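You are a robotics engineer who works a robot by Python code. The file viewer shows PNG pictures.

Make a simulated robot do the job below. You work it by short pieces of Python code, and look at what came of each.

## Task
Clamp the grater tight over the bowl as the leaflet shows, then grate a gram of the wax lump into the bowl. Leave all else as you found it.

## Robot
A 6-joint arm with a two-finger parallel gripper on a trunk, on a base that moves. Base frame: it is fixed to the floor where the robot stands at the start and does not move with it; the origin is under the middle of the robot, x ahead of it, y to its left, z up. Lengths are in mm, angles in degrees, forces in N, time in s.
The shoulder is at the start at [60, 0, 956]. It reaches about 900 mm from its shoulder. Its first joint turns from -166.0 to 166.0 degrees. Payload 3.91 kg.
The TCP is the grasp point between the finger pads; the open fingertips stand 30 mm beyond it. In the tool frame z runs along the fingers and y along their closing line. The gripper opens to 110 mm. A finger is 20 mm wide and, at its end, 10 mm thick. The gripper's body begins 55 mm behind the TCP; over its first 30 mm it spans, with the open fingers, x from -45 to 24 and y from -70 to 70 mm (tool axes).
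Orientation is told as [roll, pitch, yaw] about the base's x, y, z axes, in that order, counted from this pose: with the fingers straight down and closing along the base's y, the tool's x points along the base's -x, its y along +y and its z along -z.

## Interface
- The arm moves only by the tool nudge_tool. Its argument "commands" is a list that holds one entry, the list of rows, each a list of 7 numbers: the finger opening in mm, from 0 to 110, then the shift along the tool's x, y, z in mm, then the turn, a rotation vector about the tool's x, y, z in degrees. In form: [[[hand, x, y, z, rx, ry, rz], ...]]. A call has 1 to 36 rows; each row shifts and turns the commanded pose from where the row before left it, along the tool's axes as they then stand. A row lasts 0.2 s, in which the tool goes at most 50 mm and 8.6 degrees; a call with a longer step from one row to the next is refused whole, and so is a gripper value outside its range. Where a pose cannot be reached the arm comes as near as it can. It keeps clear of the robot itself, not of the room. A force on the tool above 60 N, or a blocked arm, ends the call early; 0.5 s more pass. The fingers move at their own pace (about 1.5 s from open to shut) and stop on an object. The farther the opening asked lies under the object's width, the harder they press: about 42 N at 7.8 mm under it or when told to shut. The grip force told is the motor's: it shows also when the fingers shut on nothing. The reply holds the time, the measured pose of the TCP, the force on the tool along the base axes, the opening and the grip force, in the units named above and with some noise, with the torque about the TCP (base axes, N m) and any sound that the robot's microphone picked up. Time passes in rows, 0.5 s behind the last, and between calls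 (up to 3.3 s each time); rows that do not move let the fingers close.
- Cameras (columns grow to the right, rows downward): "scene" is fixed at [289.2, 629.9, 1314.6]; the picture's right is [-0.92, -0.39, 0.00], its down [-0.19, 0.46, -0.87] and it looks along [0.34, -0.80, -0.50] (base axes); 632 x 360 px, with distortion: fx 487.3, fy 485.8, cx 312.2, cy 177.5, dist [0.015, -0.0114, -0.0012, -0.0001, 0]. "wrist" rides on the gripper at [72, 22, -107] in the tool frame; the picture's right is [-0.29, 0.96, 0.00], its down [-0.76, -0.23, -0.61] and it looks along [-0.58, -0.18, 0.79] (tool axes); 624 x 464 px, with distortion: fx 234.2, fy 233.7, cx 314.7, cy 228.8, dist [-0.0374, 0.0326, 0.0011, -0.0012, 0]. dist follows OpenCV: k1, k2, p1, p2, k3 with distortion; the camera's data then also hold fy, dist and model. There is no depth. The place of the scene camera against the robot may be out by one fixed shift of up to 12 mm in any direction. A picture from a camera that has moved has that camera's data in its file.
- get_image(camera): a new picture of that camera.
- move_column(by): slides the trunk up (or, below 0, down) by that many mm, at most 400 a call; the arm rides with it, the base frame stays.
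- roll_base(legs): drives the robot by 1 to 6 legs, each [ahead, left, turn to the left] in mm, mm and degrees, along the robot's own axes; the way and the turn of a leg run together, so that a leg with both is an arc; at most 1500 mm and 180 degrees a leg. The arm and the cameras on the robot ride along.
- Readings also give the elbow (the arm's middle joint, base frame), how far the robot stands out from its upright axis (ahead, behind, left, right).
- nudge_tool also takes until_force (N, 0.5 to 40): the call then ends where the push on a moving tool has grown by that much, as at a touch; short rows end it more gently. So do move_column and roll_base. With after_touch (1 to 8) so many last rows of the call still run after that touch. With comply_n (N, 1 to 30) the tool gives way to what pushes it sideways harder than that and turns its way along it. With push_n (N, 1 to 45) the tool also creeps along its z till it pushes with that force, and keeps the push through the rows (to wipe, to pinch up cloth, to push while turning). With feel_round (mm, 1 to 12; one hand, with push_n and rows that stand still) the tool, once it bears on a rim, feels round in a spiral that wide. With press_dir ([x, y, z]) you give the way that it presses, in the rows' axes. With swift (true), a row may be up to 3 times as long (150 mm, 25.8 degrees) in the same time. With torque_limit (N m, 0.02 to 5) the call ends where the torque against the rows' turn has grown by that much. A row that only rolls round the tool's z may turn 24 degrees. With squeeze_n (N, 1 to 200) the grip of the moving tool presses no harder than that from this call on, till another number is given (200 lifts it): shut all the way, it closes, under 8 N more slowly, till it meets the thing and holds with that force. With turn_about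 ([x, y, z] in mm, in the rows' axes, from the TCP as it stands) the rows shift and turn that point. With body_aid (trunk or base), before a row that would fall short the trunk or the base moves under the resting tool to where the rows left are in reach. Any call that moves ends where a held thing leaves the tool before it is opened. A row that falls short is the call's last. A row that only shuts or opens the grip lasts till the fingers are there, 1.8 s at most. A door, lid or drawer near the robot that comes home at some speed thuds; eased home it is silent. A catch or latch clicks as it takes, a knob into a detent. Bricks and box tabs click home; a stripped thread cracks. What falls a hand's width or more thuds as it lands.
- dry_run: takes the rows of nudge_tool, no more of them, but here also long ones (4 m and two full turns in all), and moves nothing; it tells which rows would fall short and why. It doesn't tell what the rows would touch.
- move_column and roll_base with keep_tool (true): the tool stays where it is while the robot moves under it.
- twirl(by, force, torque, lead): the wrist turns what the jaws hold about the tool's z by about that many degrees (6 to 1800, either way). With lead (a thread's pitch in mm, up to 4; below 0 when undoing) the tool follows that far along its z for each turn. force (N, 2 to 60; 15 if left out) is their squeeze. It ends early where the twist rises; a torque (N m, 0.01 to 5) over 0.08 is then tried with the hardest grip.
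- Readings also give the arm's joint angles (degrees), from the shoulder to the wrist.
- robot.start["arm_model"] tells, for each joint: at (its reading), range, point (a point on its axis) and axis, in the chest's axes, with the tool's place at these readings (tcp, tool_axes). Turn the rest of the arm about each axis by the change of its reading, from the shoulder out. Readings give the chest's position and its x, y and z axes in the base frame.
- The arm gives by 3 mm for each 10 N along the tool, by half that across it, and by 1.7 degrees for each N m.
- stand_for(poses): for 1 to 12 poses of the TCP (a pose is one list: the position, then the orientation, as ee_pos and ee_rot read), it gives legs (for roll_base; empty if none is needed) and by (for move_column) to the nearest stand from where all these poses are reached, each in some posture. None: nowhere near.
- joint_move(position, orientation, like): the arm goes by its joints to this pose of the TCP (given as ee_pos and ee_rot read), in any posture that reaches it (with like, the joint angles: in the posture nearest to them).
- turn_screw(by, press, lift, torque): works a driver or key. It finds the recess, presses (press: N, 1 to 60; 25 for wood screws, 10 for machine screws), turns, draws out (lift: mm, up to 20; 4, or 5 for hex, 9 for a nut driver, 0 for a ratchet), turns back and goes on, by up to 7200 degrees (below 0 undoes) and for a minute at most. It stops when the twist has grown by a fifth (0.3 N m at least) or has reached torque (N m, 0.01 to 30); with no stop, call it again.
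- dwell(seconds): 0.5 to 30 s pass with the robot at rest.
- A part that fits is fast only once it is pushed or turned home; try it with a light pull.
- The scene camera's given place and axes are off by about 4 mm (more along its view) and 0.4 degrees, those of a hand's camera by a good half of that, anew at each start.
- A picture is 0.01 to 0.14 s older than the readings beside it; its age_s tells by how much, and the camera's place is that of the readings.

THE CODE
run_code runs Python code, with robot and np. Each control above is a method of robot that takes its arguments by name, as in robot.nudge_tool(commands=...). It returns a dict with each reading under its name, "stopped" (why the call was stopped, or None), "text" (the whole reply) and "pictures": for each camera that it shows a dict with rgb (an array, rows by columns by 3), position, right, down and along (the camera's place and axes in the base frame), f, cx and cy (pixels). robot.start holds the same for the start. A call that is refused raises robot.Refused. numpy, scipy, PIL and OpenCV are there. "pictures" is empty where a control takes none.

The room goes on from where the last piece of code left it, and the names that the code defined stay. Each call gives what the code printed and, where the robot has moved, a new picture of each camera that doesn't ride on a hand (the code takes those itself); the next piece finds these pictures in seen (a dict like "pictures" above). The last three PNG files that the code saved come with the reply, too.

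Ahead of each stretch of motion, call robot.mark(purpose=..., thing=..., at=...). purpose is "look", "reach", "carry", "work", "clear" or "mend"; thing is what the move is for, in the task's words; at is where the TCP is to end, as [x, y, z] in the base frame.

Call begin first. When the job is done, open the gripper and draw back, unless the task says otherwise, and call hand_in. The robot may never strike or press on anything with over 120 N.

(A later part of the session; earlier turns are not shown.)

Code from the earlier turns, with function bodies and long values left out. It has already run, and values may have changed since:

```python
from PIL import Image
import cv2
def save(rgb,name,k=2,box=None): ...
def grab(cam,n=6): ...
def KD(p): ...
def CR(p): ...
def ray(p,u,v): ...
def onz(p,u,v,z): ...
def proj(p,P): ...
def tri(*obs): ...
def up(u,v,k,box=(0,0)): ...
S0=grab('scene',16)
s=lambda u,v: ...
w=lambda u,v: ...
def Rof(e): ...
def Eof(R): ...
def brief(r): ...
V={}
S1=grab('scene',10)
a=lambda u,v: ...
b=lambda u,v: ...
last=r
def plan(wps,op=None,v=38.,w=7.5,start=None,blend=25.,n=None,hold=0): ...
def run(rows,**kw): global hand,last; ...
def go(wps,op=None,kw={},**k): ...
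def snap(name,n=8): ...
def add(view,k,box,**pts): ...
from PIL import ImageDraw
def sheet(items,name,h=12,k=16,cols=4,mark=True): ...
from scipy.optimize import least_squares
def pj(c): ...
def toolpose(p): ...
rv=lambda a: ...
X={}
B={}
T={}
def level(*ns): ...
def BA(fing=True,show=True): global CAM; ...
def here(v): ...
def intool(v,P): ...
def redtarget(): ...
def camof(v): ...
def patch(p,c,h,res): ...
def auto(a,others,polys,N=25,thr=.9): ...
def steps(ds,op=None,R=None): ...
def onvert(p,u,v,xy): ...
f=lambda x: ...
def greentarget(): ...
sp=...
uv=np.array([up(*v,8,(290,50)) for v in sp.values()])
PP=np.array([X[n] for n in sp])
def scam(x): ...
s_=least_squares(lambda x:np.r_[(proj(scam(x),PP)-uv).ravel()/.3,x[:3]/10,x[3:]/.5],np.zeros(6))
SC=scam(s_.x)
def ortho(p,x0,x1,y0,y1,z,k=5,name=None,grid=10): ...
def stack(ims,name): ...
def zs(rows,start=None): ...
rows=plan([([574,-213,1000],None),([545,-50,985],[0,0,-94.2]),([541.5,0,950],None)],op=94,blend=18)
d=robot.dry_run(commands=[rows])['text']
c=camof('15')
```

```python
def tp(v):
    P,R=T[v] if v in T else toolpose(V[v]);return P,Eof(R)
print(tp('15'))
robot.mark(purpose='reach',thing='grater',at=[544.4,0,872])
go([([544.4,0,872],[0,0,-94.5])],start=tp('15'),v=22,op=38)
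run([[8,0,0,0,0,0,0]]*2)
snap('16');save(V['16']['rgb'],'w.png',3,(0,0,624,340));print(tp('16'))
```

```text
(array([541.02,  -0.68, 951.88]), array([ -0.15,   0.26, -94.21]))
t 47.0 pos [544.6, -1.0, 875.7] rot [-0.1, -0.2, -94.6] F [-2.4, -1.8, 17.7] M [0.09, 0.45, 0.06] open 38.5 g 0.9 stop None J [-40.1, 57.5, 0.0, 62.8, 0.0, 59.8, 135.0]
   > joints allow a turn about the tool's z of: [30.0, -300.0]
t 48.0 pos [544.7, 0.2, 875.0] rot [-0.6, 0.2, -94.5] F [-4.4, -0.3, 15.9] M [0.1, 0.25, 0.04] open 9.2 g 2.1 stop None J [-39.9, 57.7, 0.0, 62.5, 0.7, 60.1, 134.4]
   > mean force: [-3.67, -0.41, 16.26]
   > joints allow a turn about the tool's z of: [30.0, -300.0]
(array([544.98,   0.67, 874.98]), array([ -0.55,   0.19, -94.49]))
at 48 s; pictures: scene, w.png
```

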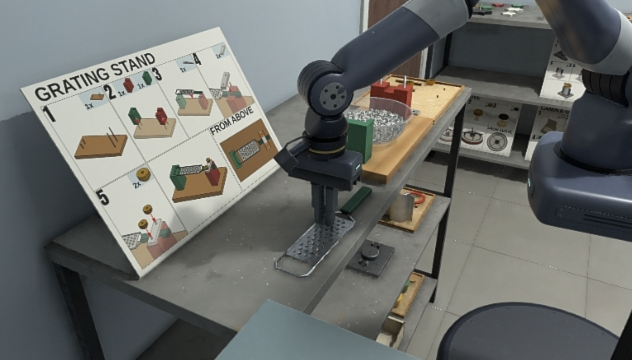

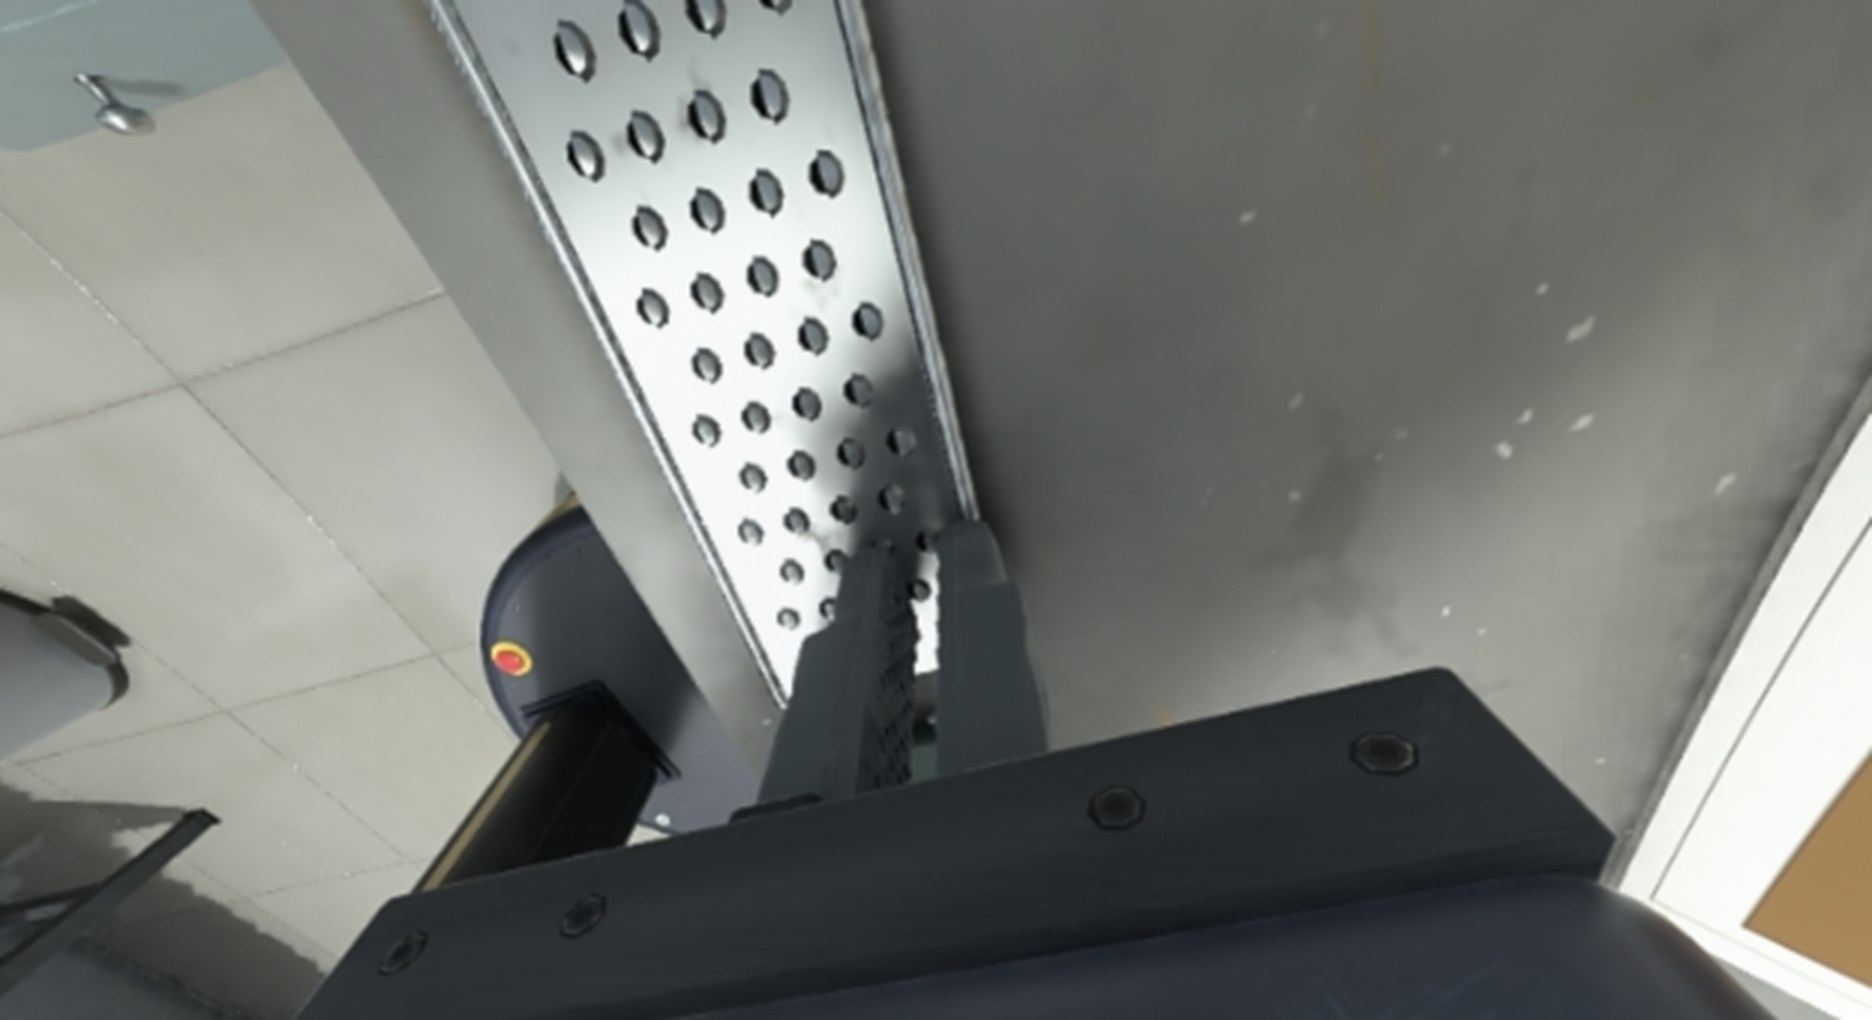

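```python
S2=grab('scene',8)
stack([ortho(camof('16'),490,590,-140,170,842,k=5),ortho(dict(SC,rgb=S2['rgb']),490,590,-140,170,842,k=5),ortho(dict(SC,rgb=S1['rgb']),490,590,-140,170,842,k=5)],'b.png')
save(S2['rgb'],'s.png',7,(235,130,405,305))
```

```text
at 48 s; pictures: b.png, s.png
```

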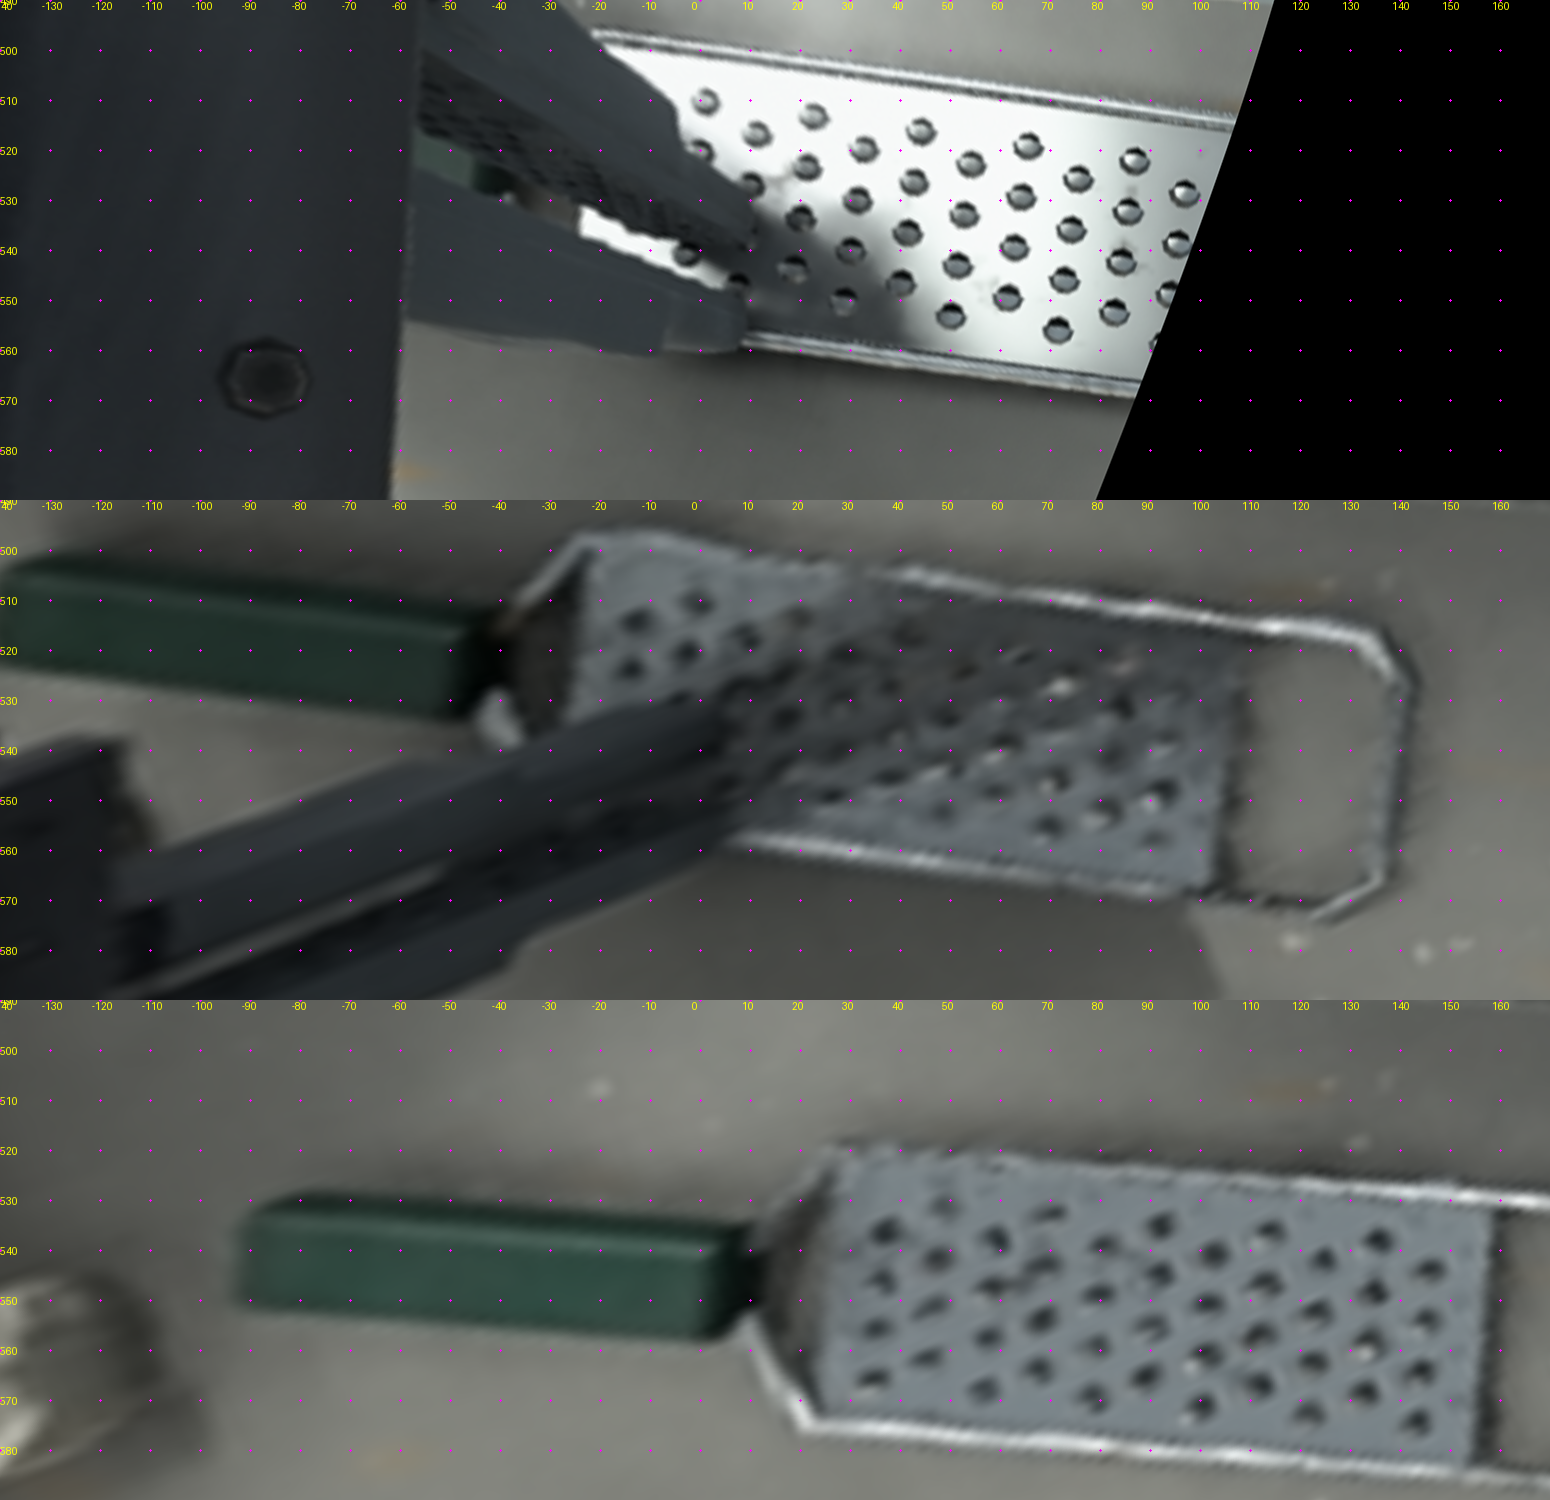

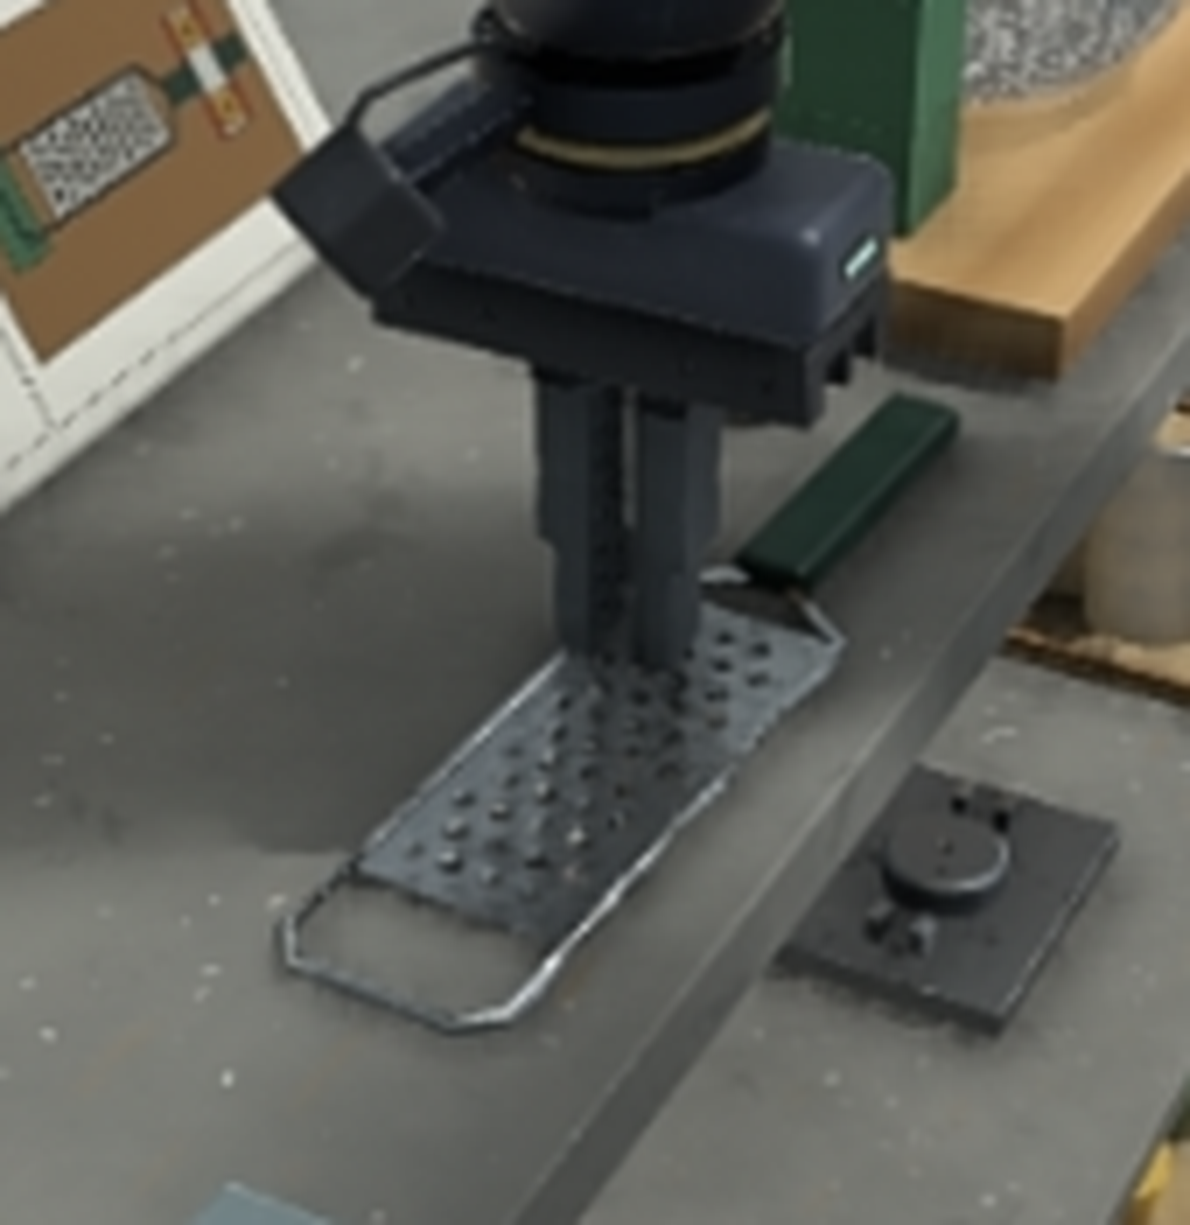

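```python
robot.mark(purpose='mend',thing='grater',at=[520,-50.3,873])
rows=plan([([545,0,908],None),([520,-50.3,908],[0,0,-98.1])],op=38,start=tp('16'),v=20,blend=10)
rows[0][0]=8.;rows[1][0]=8.
run(rows);snap('17');print(tp('17'))
save(V['17']['rgb'],'w.png',3,(0,0,624,340));ortho(camof('17'),480,590,-150,60,842,k=8,name='b.png')
```

```text
t 49.9 pos [519.4, -50.7, 903.4] rot [0.6, -0.3, -98.4] F [0.6, -0.1, -0.7] M [0.01, 0.03, 0.0] open 37.7 g 0.1 stop None J [-37.8, 48.0, 0.0, 75.9, -0.6, 55.9, 136.8]
   > joints allow a turn about the tool's z of: [30.0, -310.0]
(array([519.6 , -50.89, 903.13]), array([  0.6 ,  -0.3 , -98.39]))
at 50 s; pictures: scene, w.png, b.png
```

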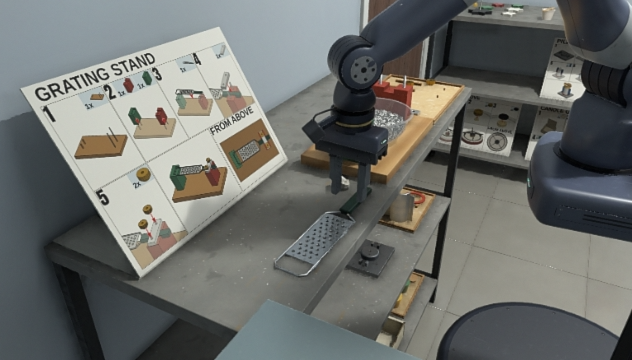

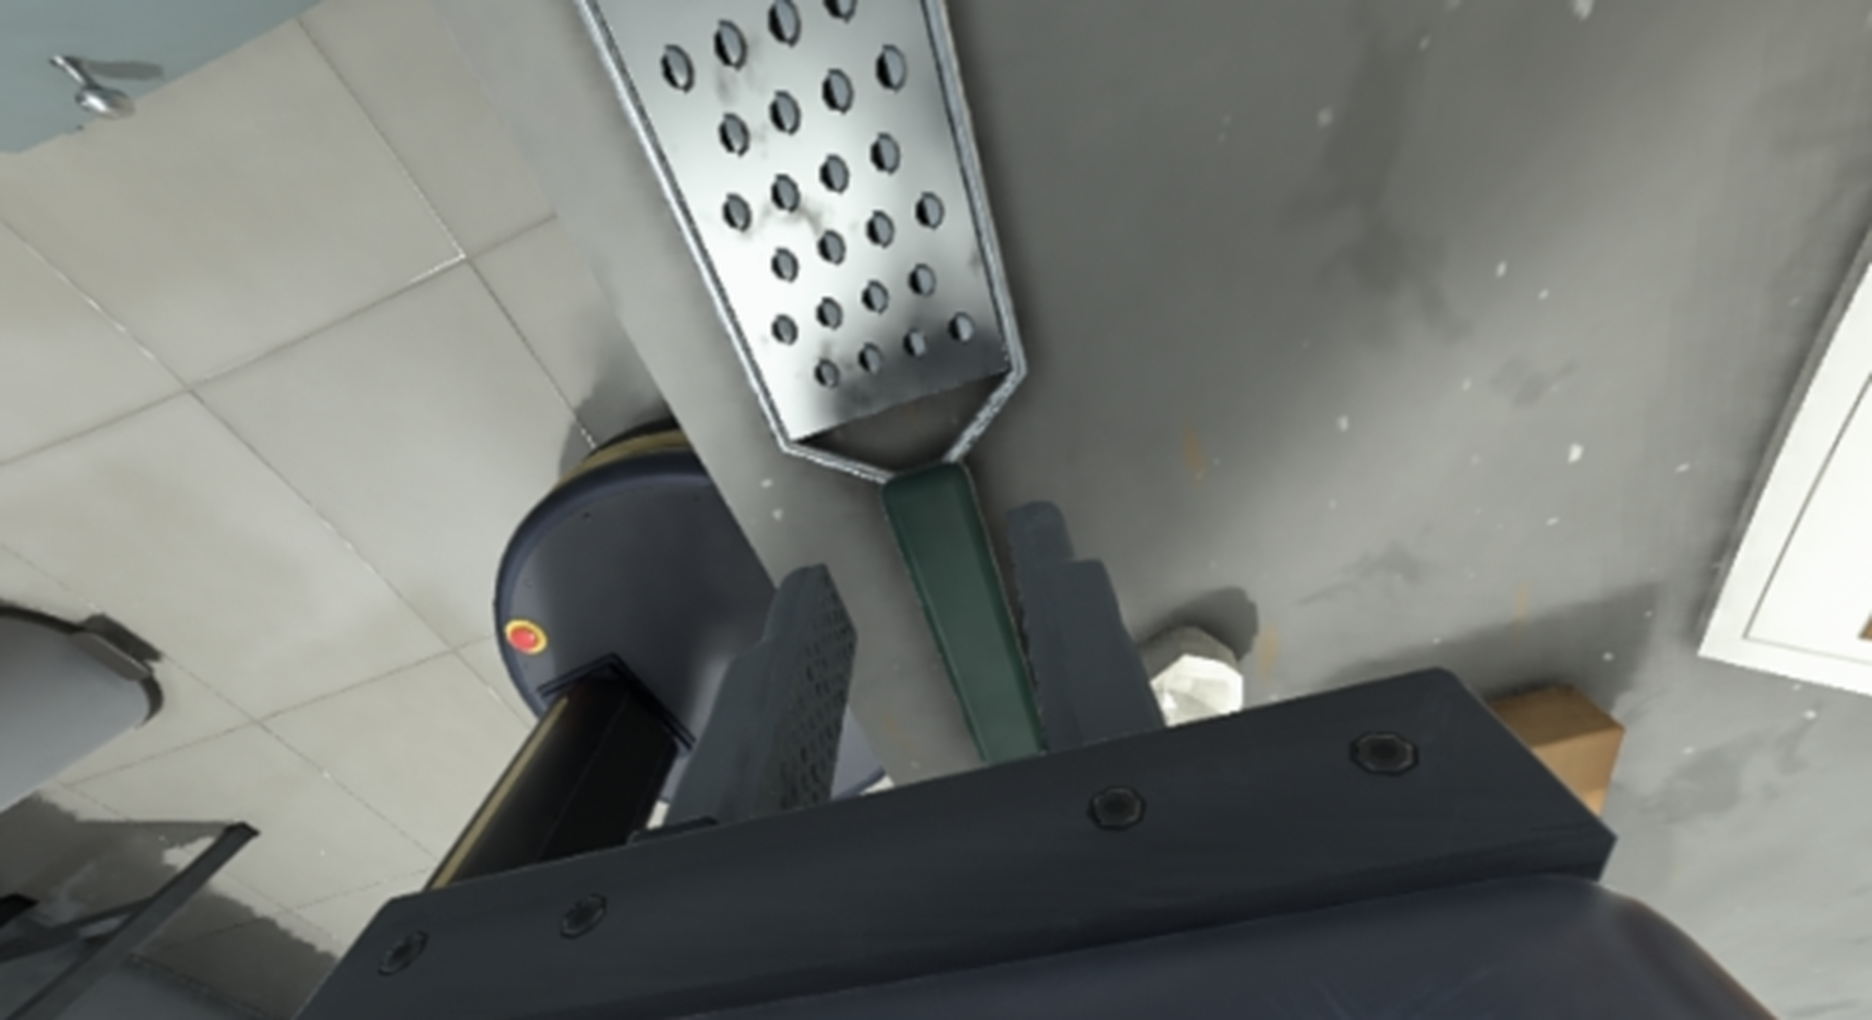

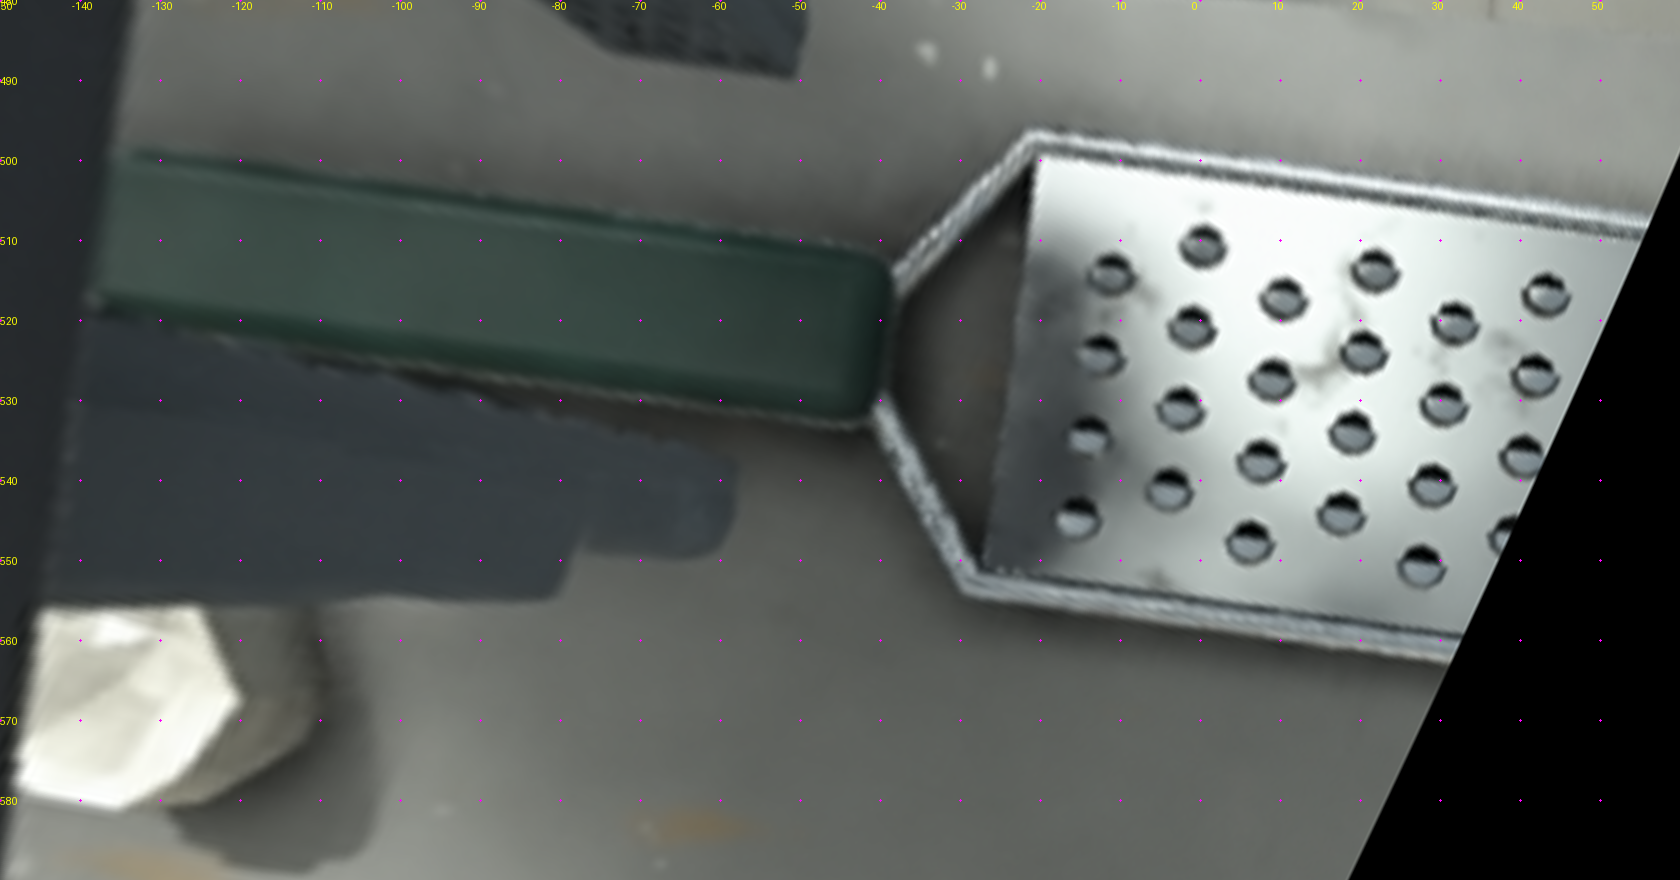

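```python
robot.mark(purpose='reach',thing='grater',at=[520.4,-51,872.5])
r=go([([520.4,-51,885],[0,0,-98.2]),([520.4,-51,872.5],None)],start=tp('17'),v=5,blend=3,kw=dict(until_force=4))
snap('18');print(tp('18'))
c=camof('18');u,v=proj(c,[519.5,-57,852])[0];col=c['rgb'][int(v)-2:int(v)+3,int(u)-2:int(u)+3].mean((0,1));print(col)
if r['stopped'] is None and col[1]>col[0]+8:
    run([[8,0,0,0,0,0,0]]*2);snap('19');print(tp('19'));save(V['19']['rgb'],'w.png',3,(0,0,624,340))
else: save(V['18']['rgb'],'w.png',3,(0,0,624,340))
```

```text
t 52.2 pos [521.2, -51.2, 871.9] rot [0.1, 0.0, -98.3] F [-0.2, 0.7, -0.4] M [0.02, -0.04, -0.01] open 37.7 g 0.1 stop None J [-37.6, 51.4, 0.0, 76.3, -0.1, 52.2, 136.2]
   > joints allow a turn about the tool's z of: [30.0, -300.0]
(array([521.05, -50.58, 871.3 ]), array([  0.09,   0.03, -98.27]))
[48.44 59.38 56.13]
t 53.1 pos [521.3, -51.7, 872.2] rot [0.1, -0.1, -98.3] F [0.3, 0.1, -0.1] M [0.02, -0.03, 0.03] open 20.8 g 41.9 stop None J [-37.5, 51.4, 0.0, 76.2, -0.1, 52.3, 136.2]
   > mean force: [-0.05, -0.04, 0.16]
   > joints allow a turn about the tool's z of: [30.0, -300.0]
(array([521.17, -51.07, 871.54]), array([  0.07,  -0.05, -98.27]))
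at 53 s; pictures: scene, w.png
```

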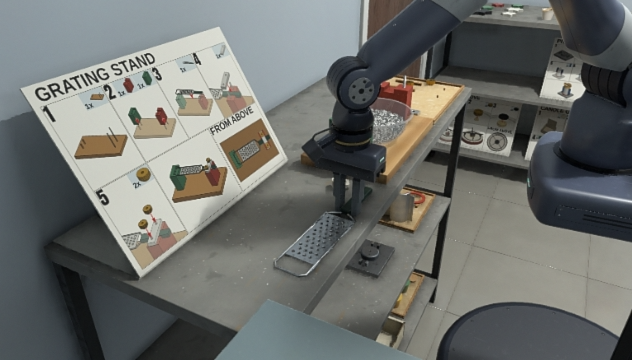

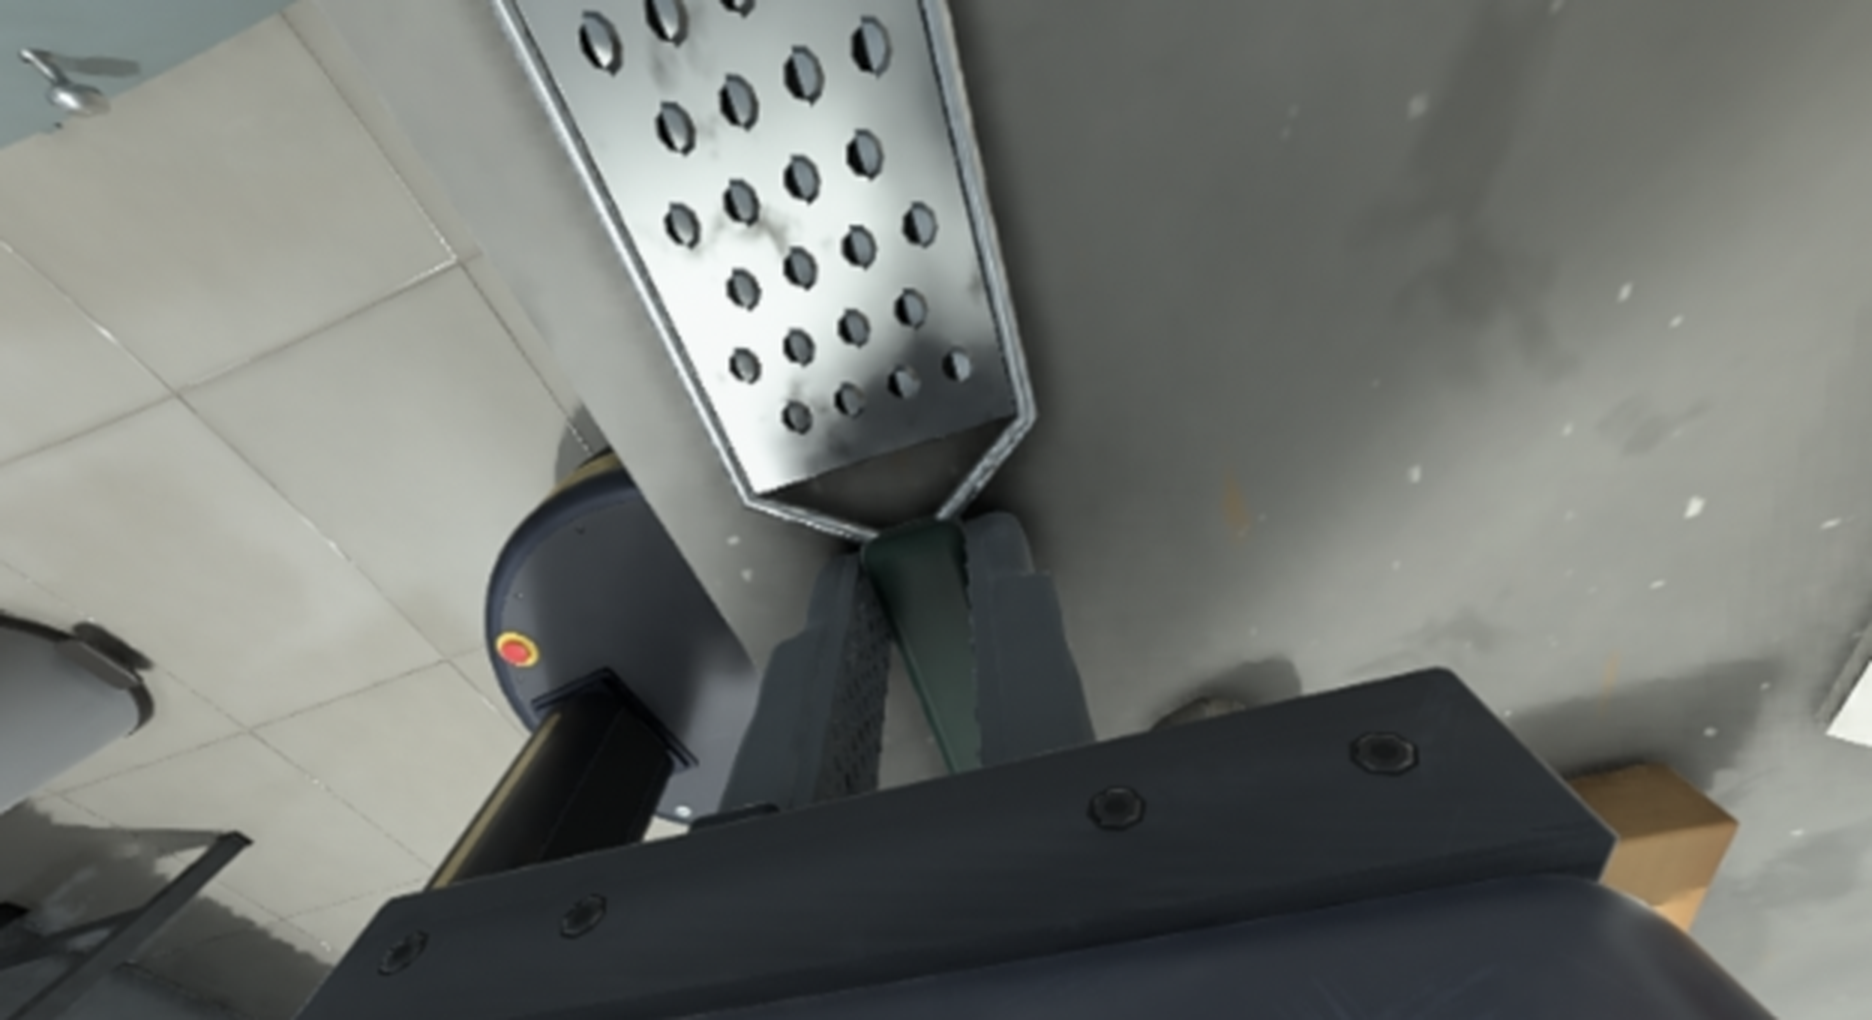

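```python
ortho(dict(B['tool'],rgb=V['19']['rgb']),-40,100,-50,50,27,k=10,name='a.png')
k1=onz(B['5'],*up(963,557,3),X['rh1'][2]);k2=onz(B['5'],*up(819,597,3),X['rh1'][2]);k3=onz(B['5'],*up(898,764,3),X['rh1'][2])
print('notch',k1,onvert(B['5'],*up(959,531,3),k1),onvert(B['5'],*up(829,567,3),k2),onvert(B['5'],*up(902,728,3),k3))
k=onz(B['11'],*up(802,778,3),X['g1'][2]);print('pocket',k,onvert(B['11'],*up(809,745,3),k))
k=onz(B['10'],*up(830,630,3),X['g1'][2]);print('pocket',k,onvert(B['10'],*up(835,614,3),k))
print('red on board',[onz(B['10'],*up(u,v,3),945.2) for u,v in[(214,603),(100,666),(350,706),(246,756),(428,767),(338,812)]])
S3=grab('scene',8);ortho(dict(SC,rgb=S3['rgb']),490,590,-140,170,843,k=5,name='b.png')
```

```text
notch [ 576.52 -619.2   927.05] [ 576.41 -619.63  917.5 ] [ 576.55 -643.37  916.5 ] [ 615.64 -643.7   916.28]
pocket [ 511.88 -570.84  927.29] [ 511.94 -570.78  917.51]
pocket [ 512.81 -572.01  927.29] [ 512.61 -572.19  919.25]
red on board [array([ 596.95, -467.82,  945.2 ]), array([ 600.21, -428.59,  945.2 ]), array([ 564.48, -464.41,  945.2 ]), array([ 568.1 , -425.39,  945.2 ]), array([ 541.29, -461.98,  945.2 ]), array([ 543.24, -424.42,  945.2 ])]
at 53 s; pictures: a.png, b.png
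```

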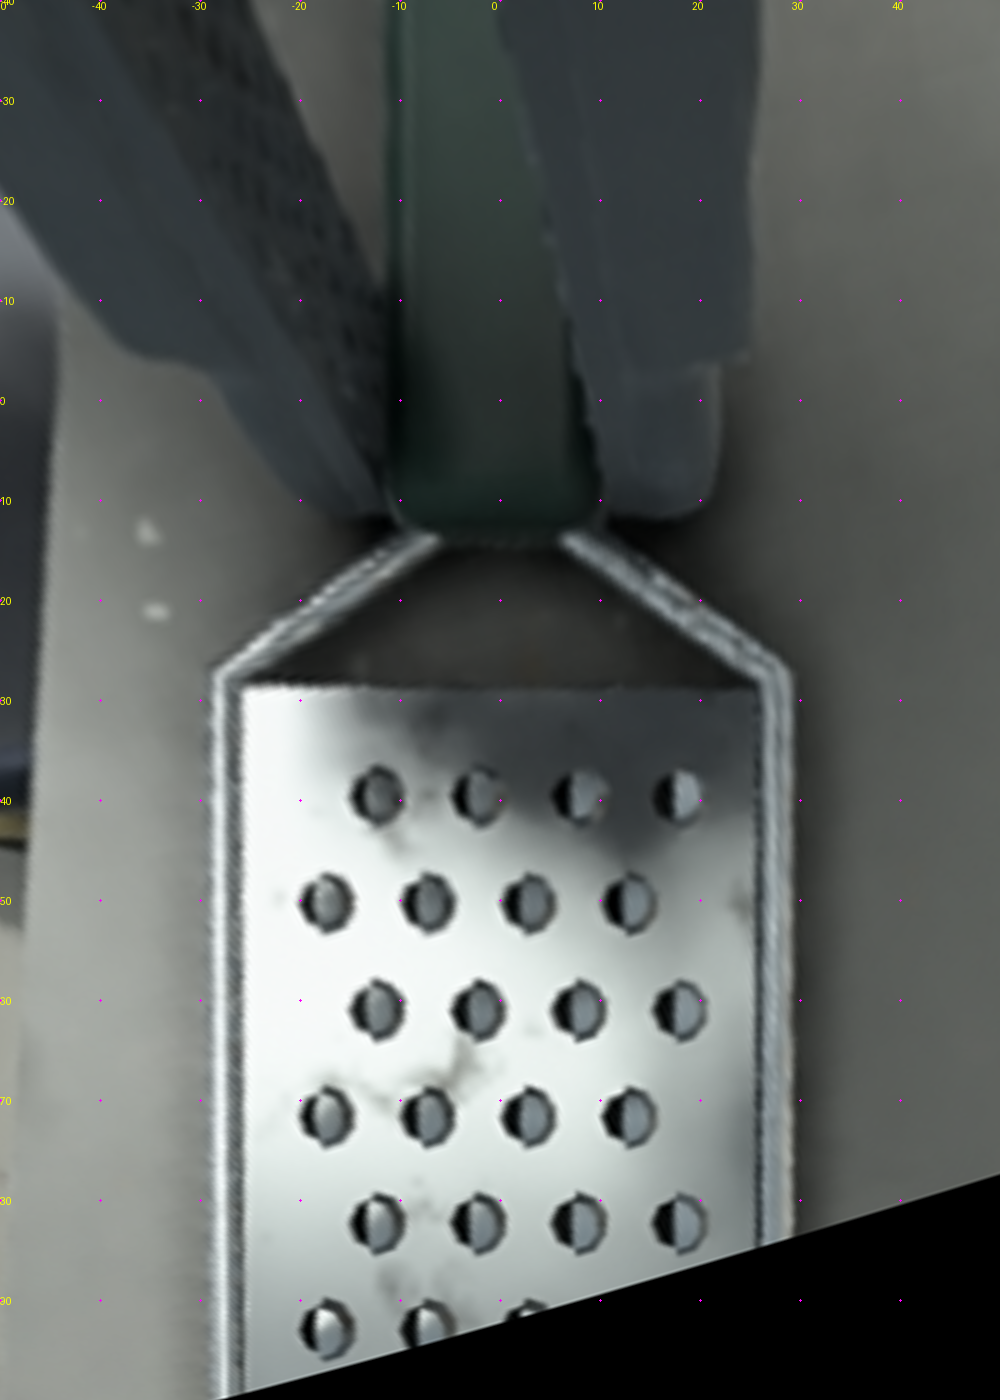

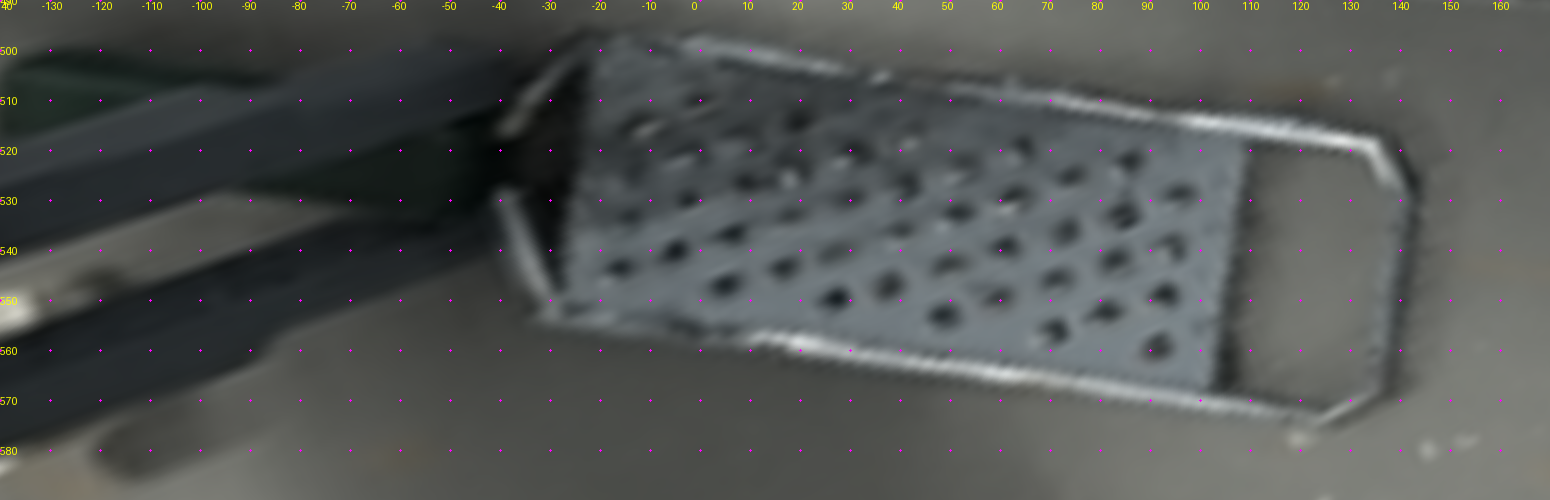

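```python
robot.mark(purpose='carry',thing='grater onto the two posts',at=[557.3,-408.5,967])
rows=plan([([523,-56,1005],None),([557.3,-408.5,1005],[0,0,-94.85]),([557.3,-408.5,985],None)],start=tp('19'),v=34,blend=18)
run(rows);snap('20');print(tp('20'))
save(V['20']['rgb'],'w.png',3,(0,0,624,340));S4=grab('scene',10);save(S4['rgb'],'s.png',12,(315,60,425,170))
ortho(dict(B['tool'],rgb=V['20']['rgb']),-40,100,-50,50,27,k=6,name='a.png')
```

```text
t 57.0 pos [557.8, -409.1, 986.6] rot [-0.1, 0.1, -94.5] F [-0.5, -0.2, -0.9] M [-0.02, -0.01, 0.01] open 20.8 g 42.6 stop None J [5.8, 31.7, 0.0, 87.2, 0.1, 61.1, 89.0]
   > joints allow a turn about the tool's z of: [80.0, -260.0]
(array([ 557.55, -409.45,  986.45]), array([ -0.06,   0.09, -94.51]))
at 57 s; pictures: scene, w.png, s.png, a.png
```

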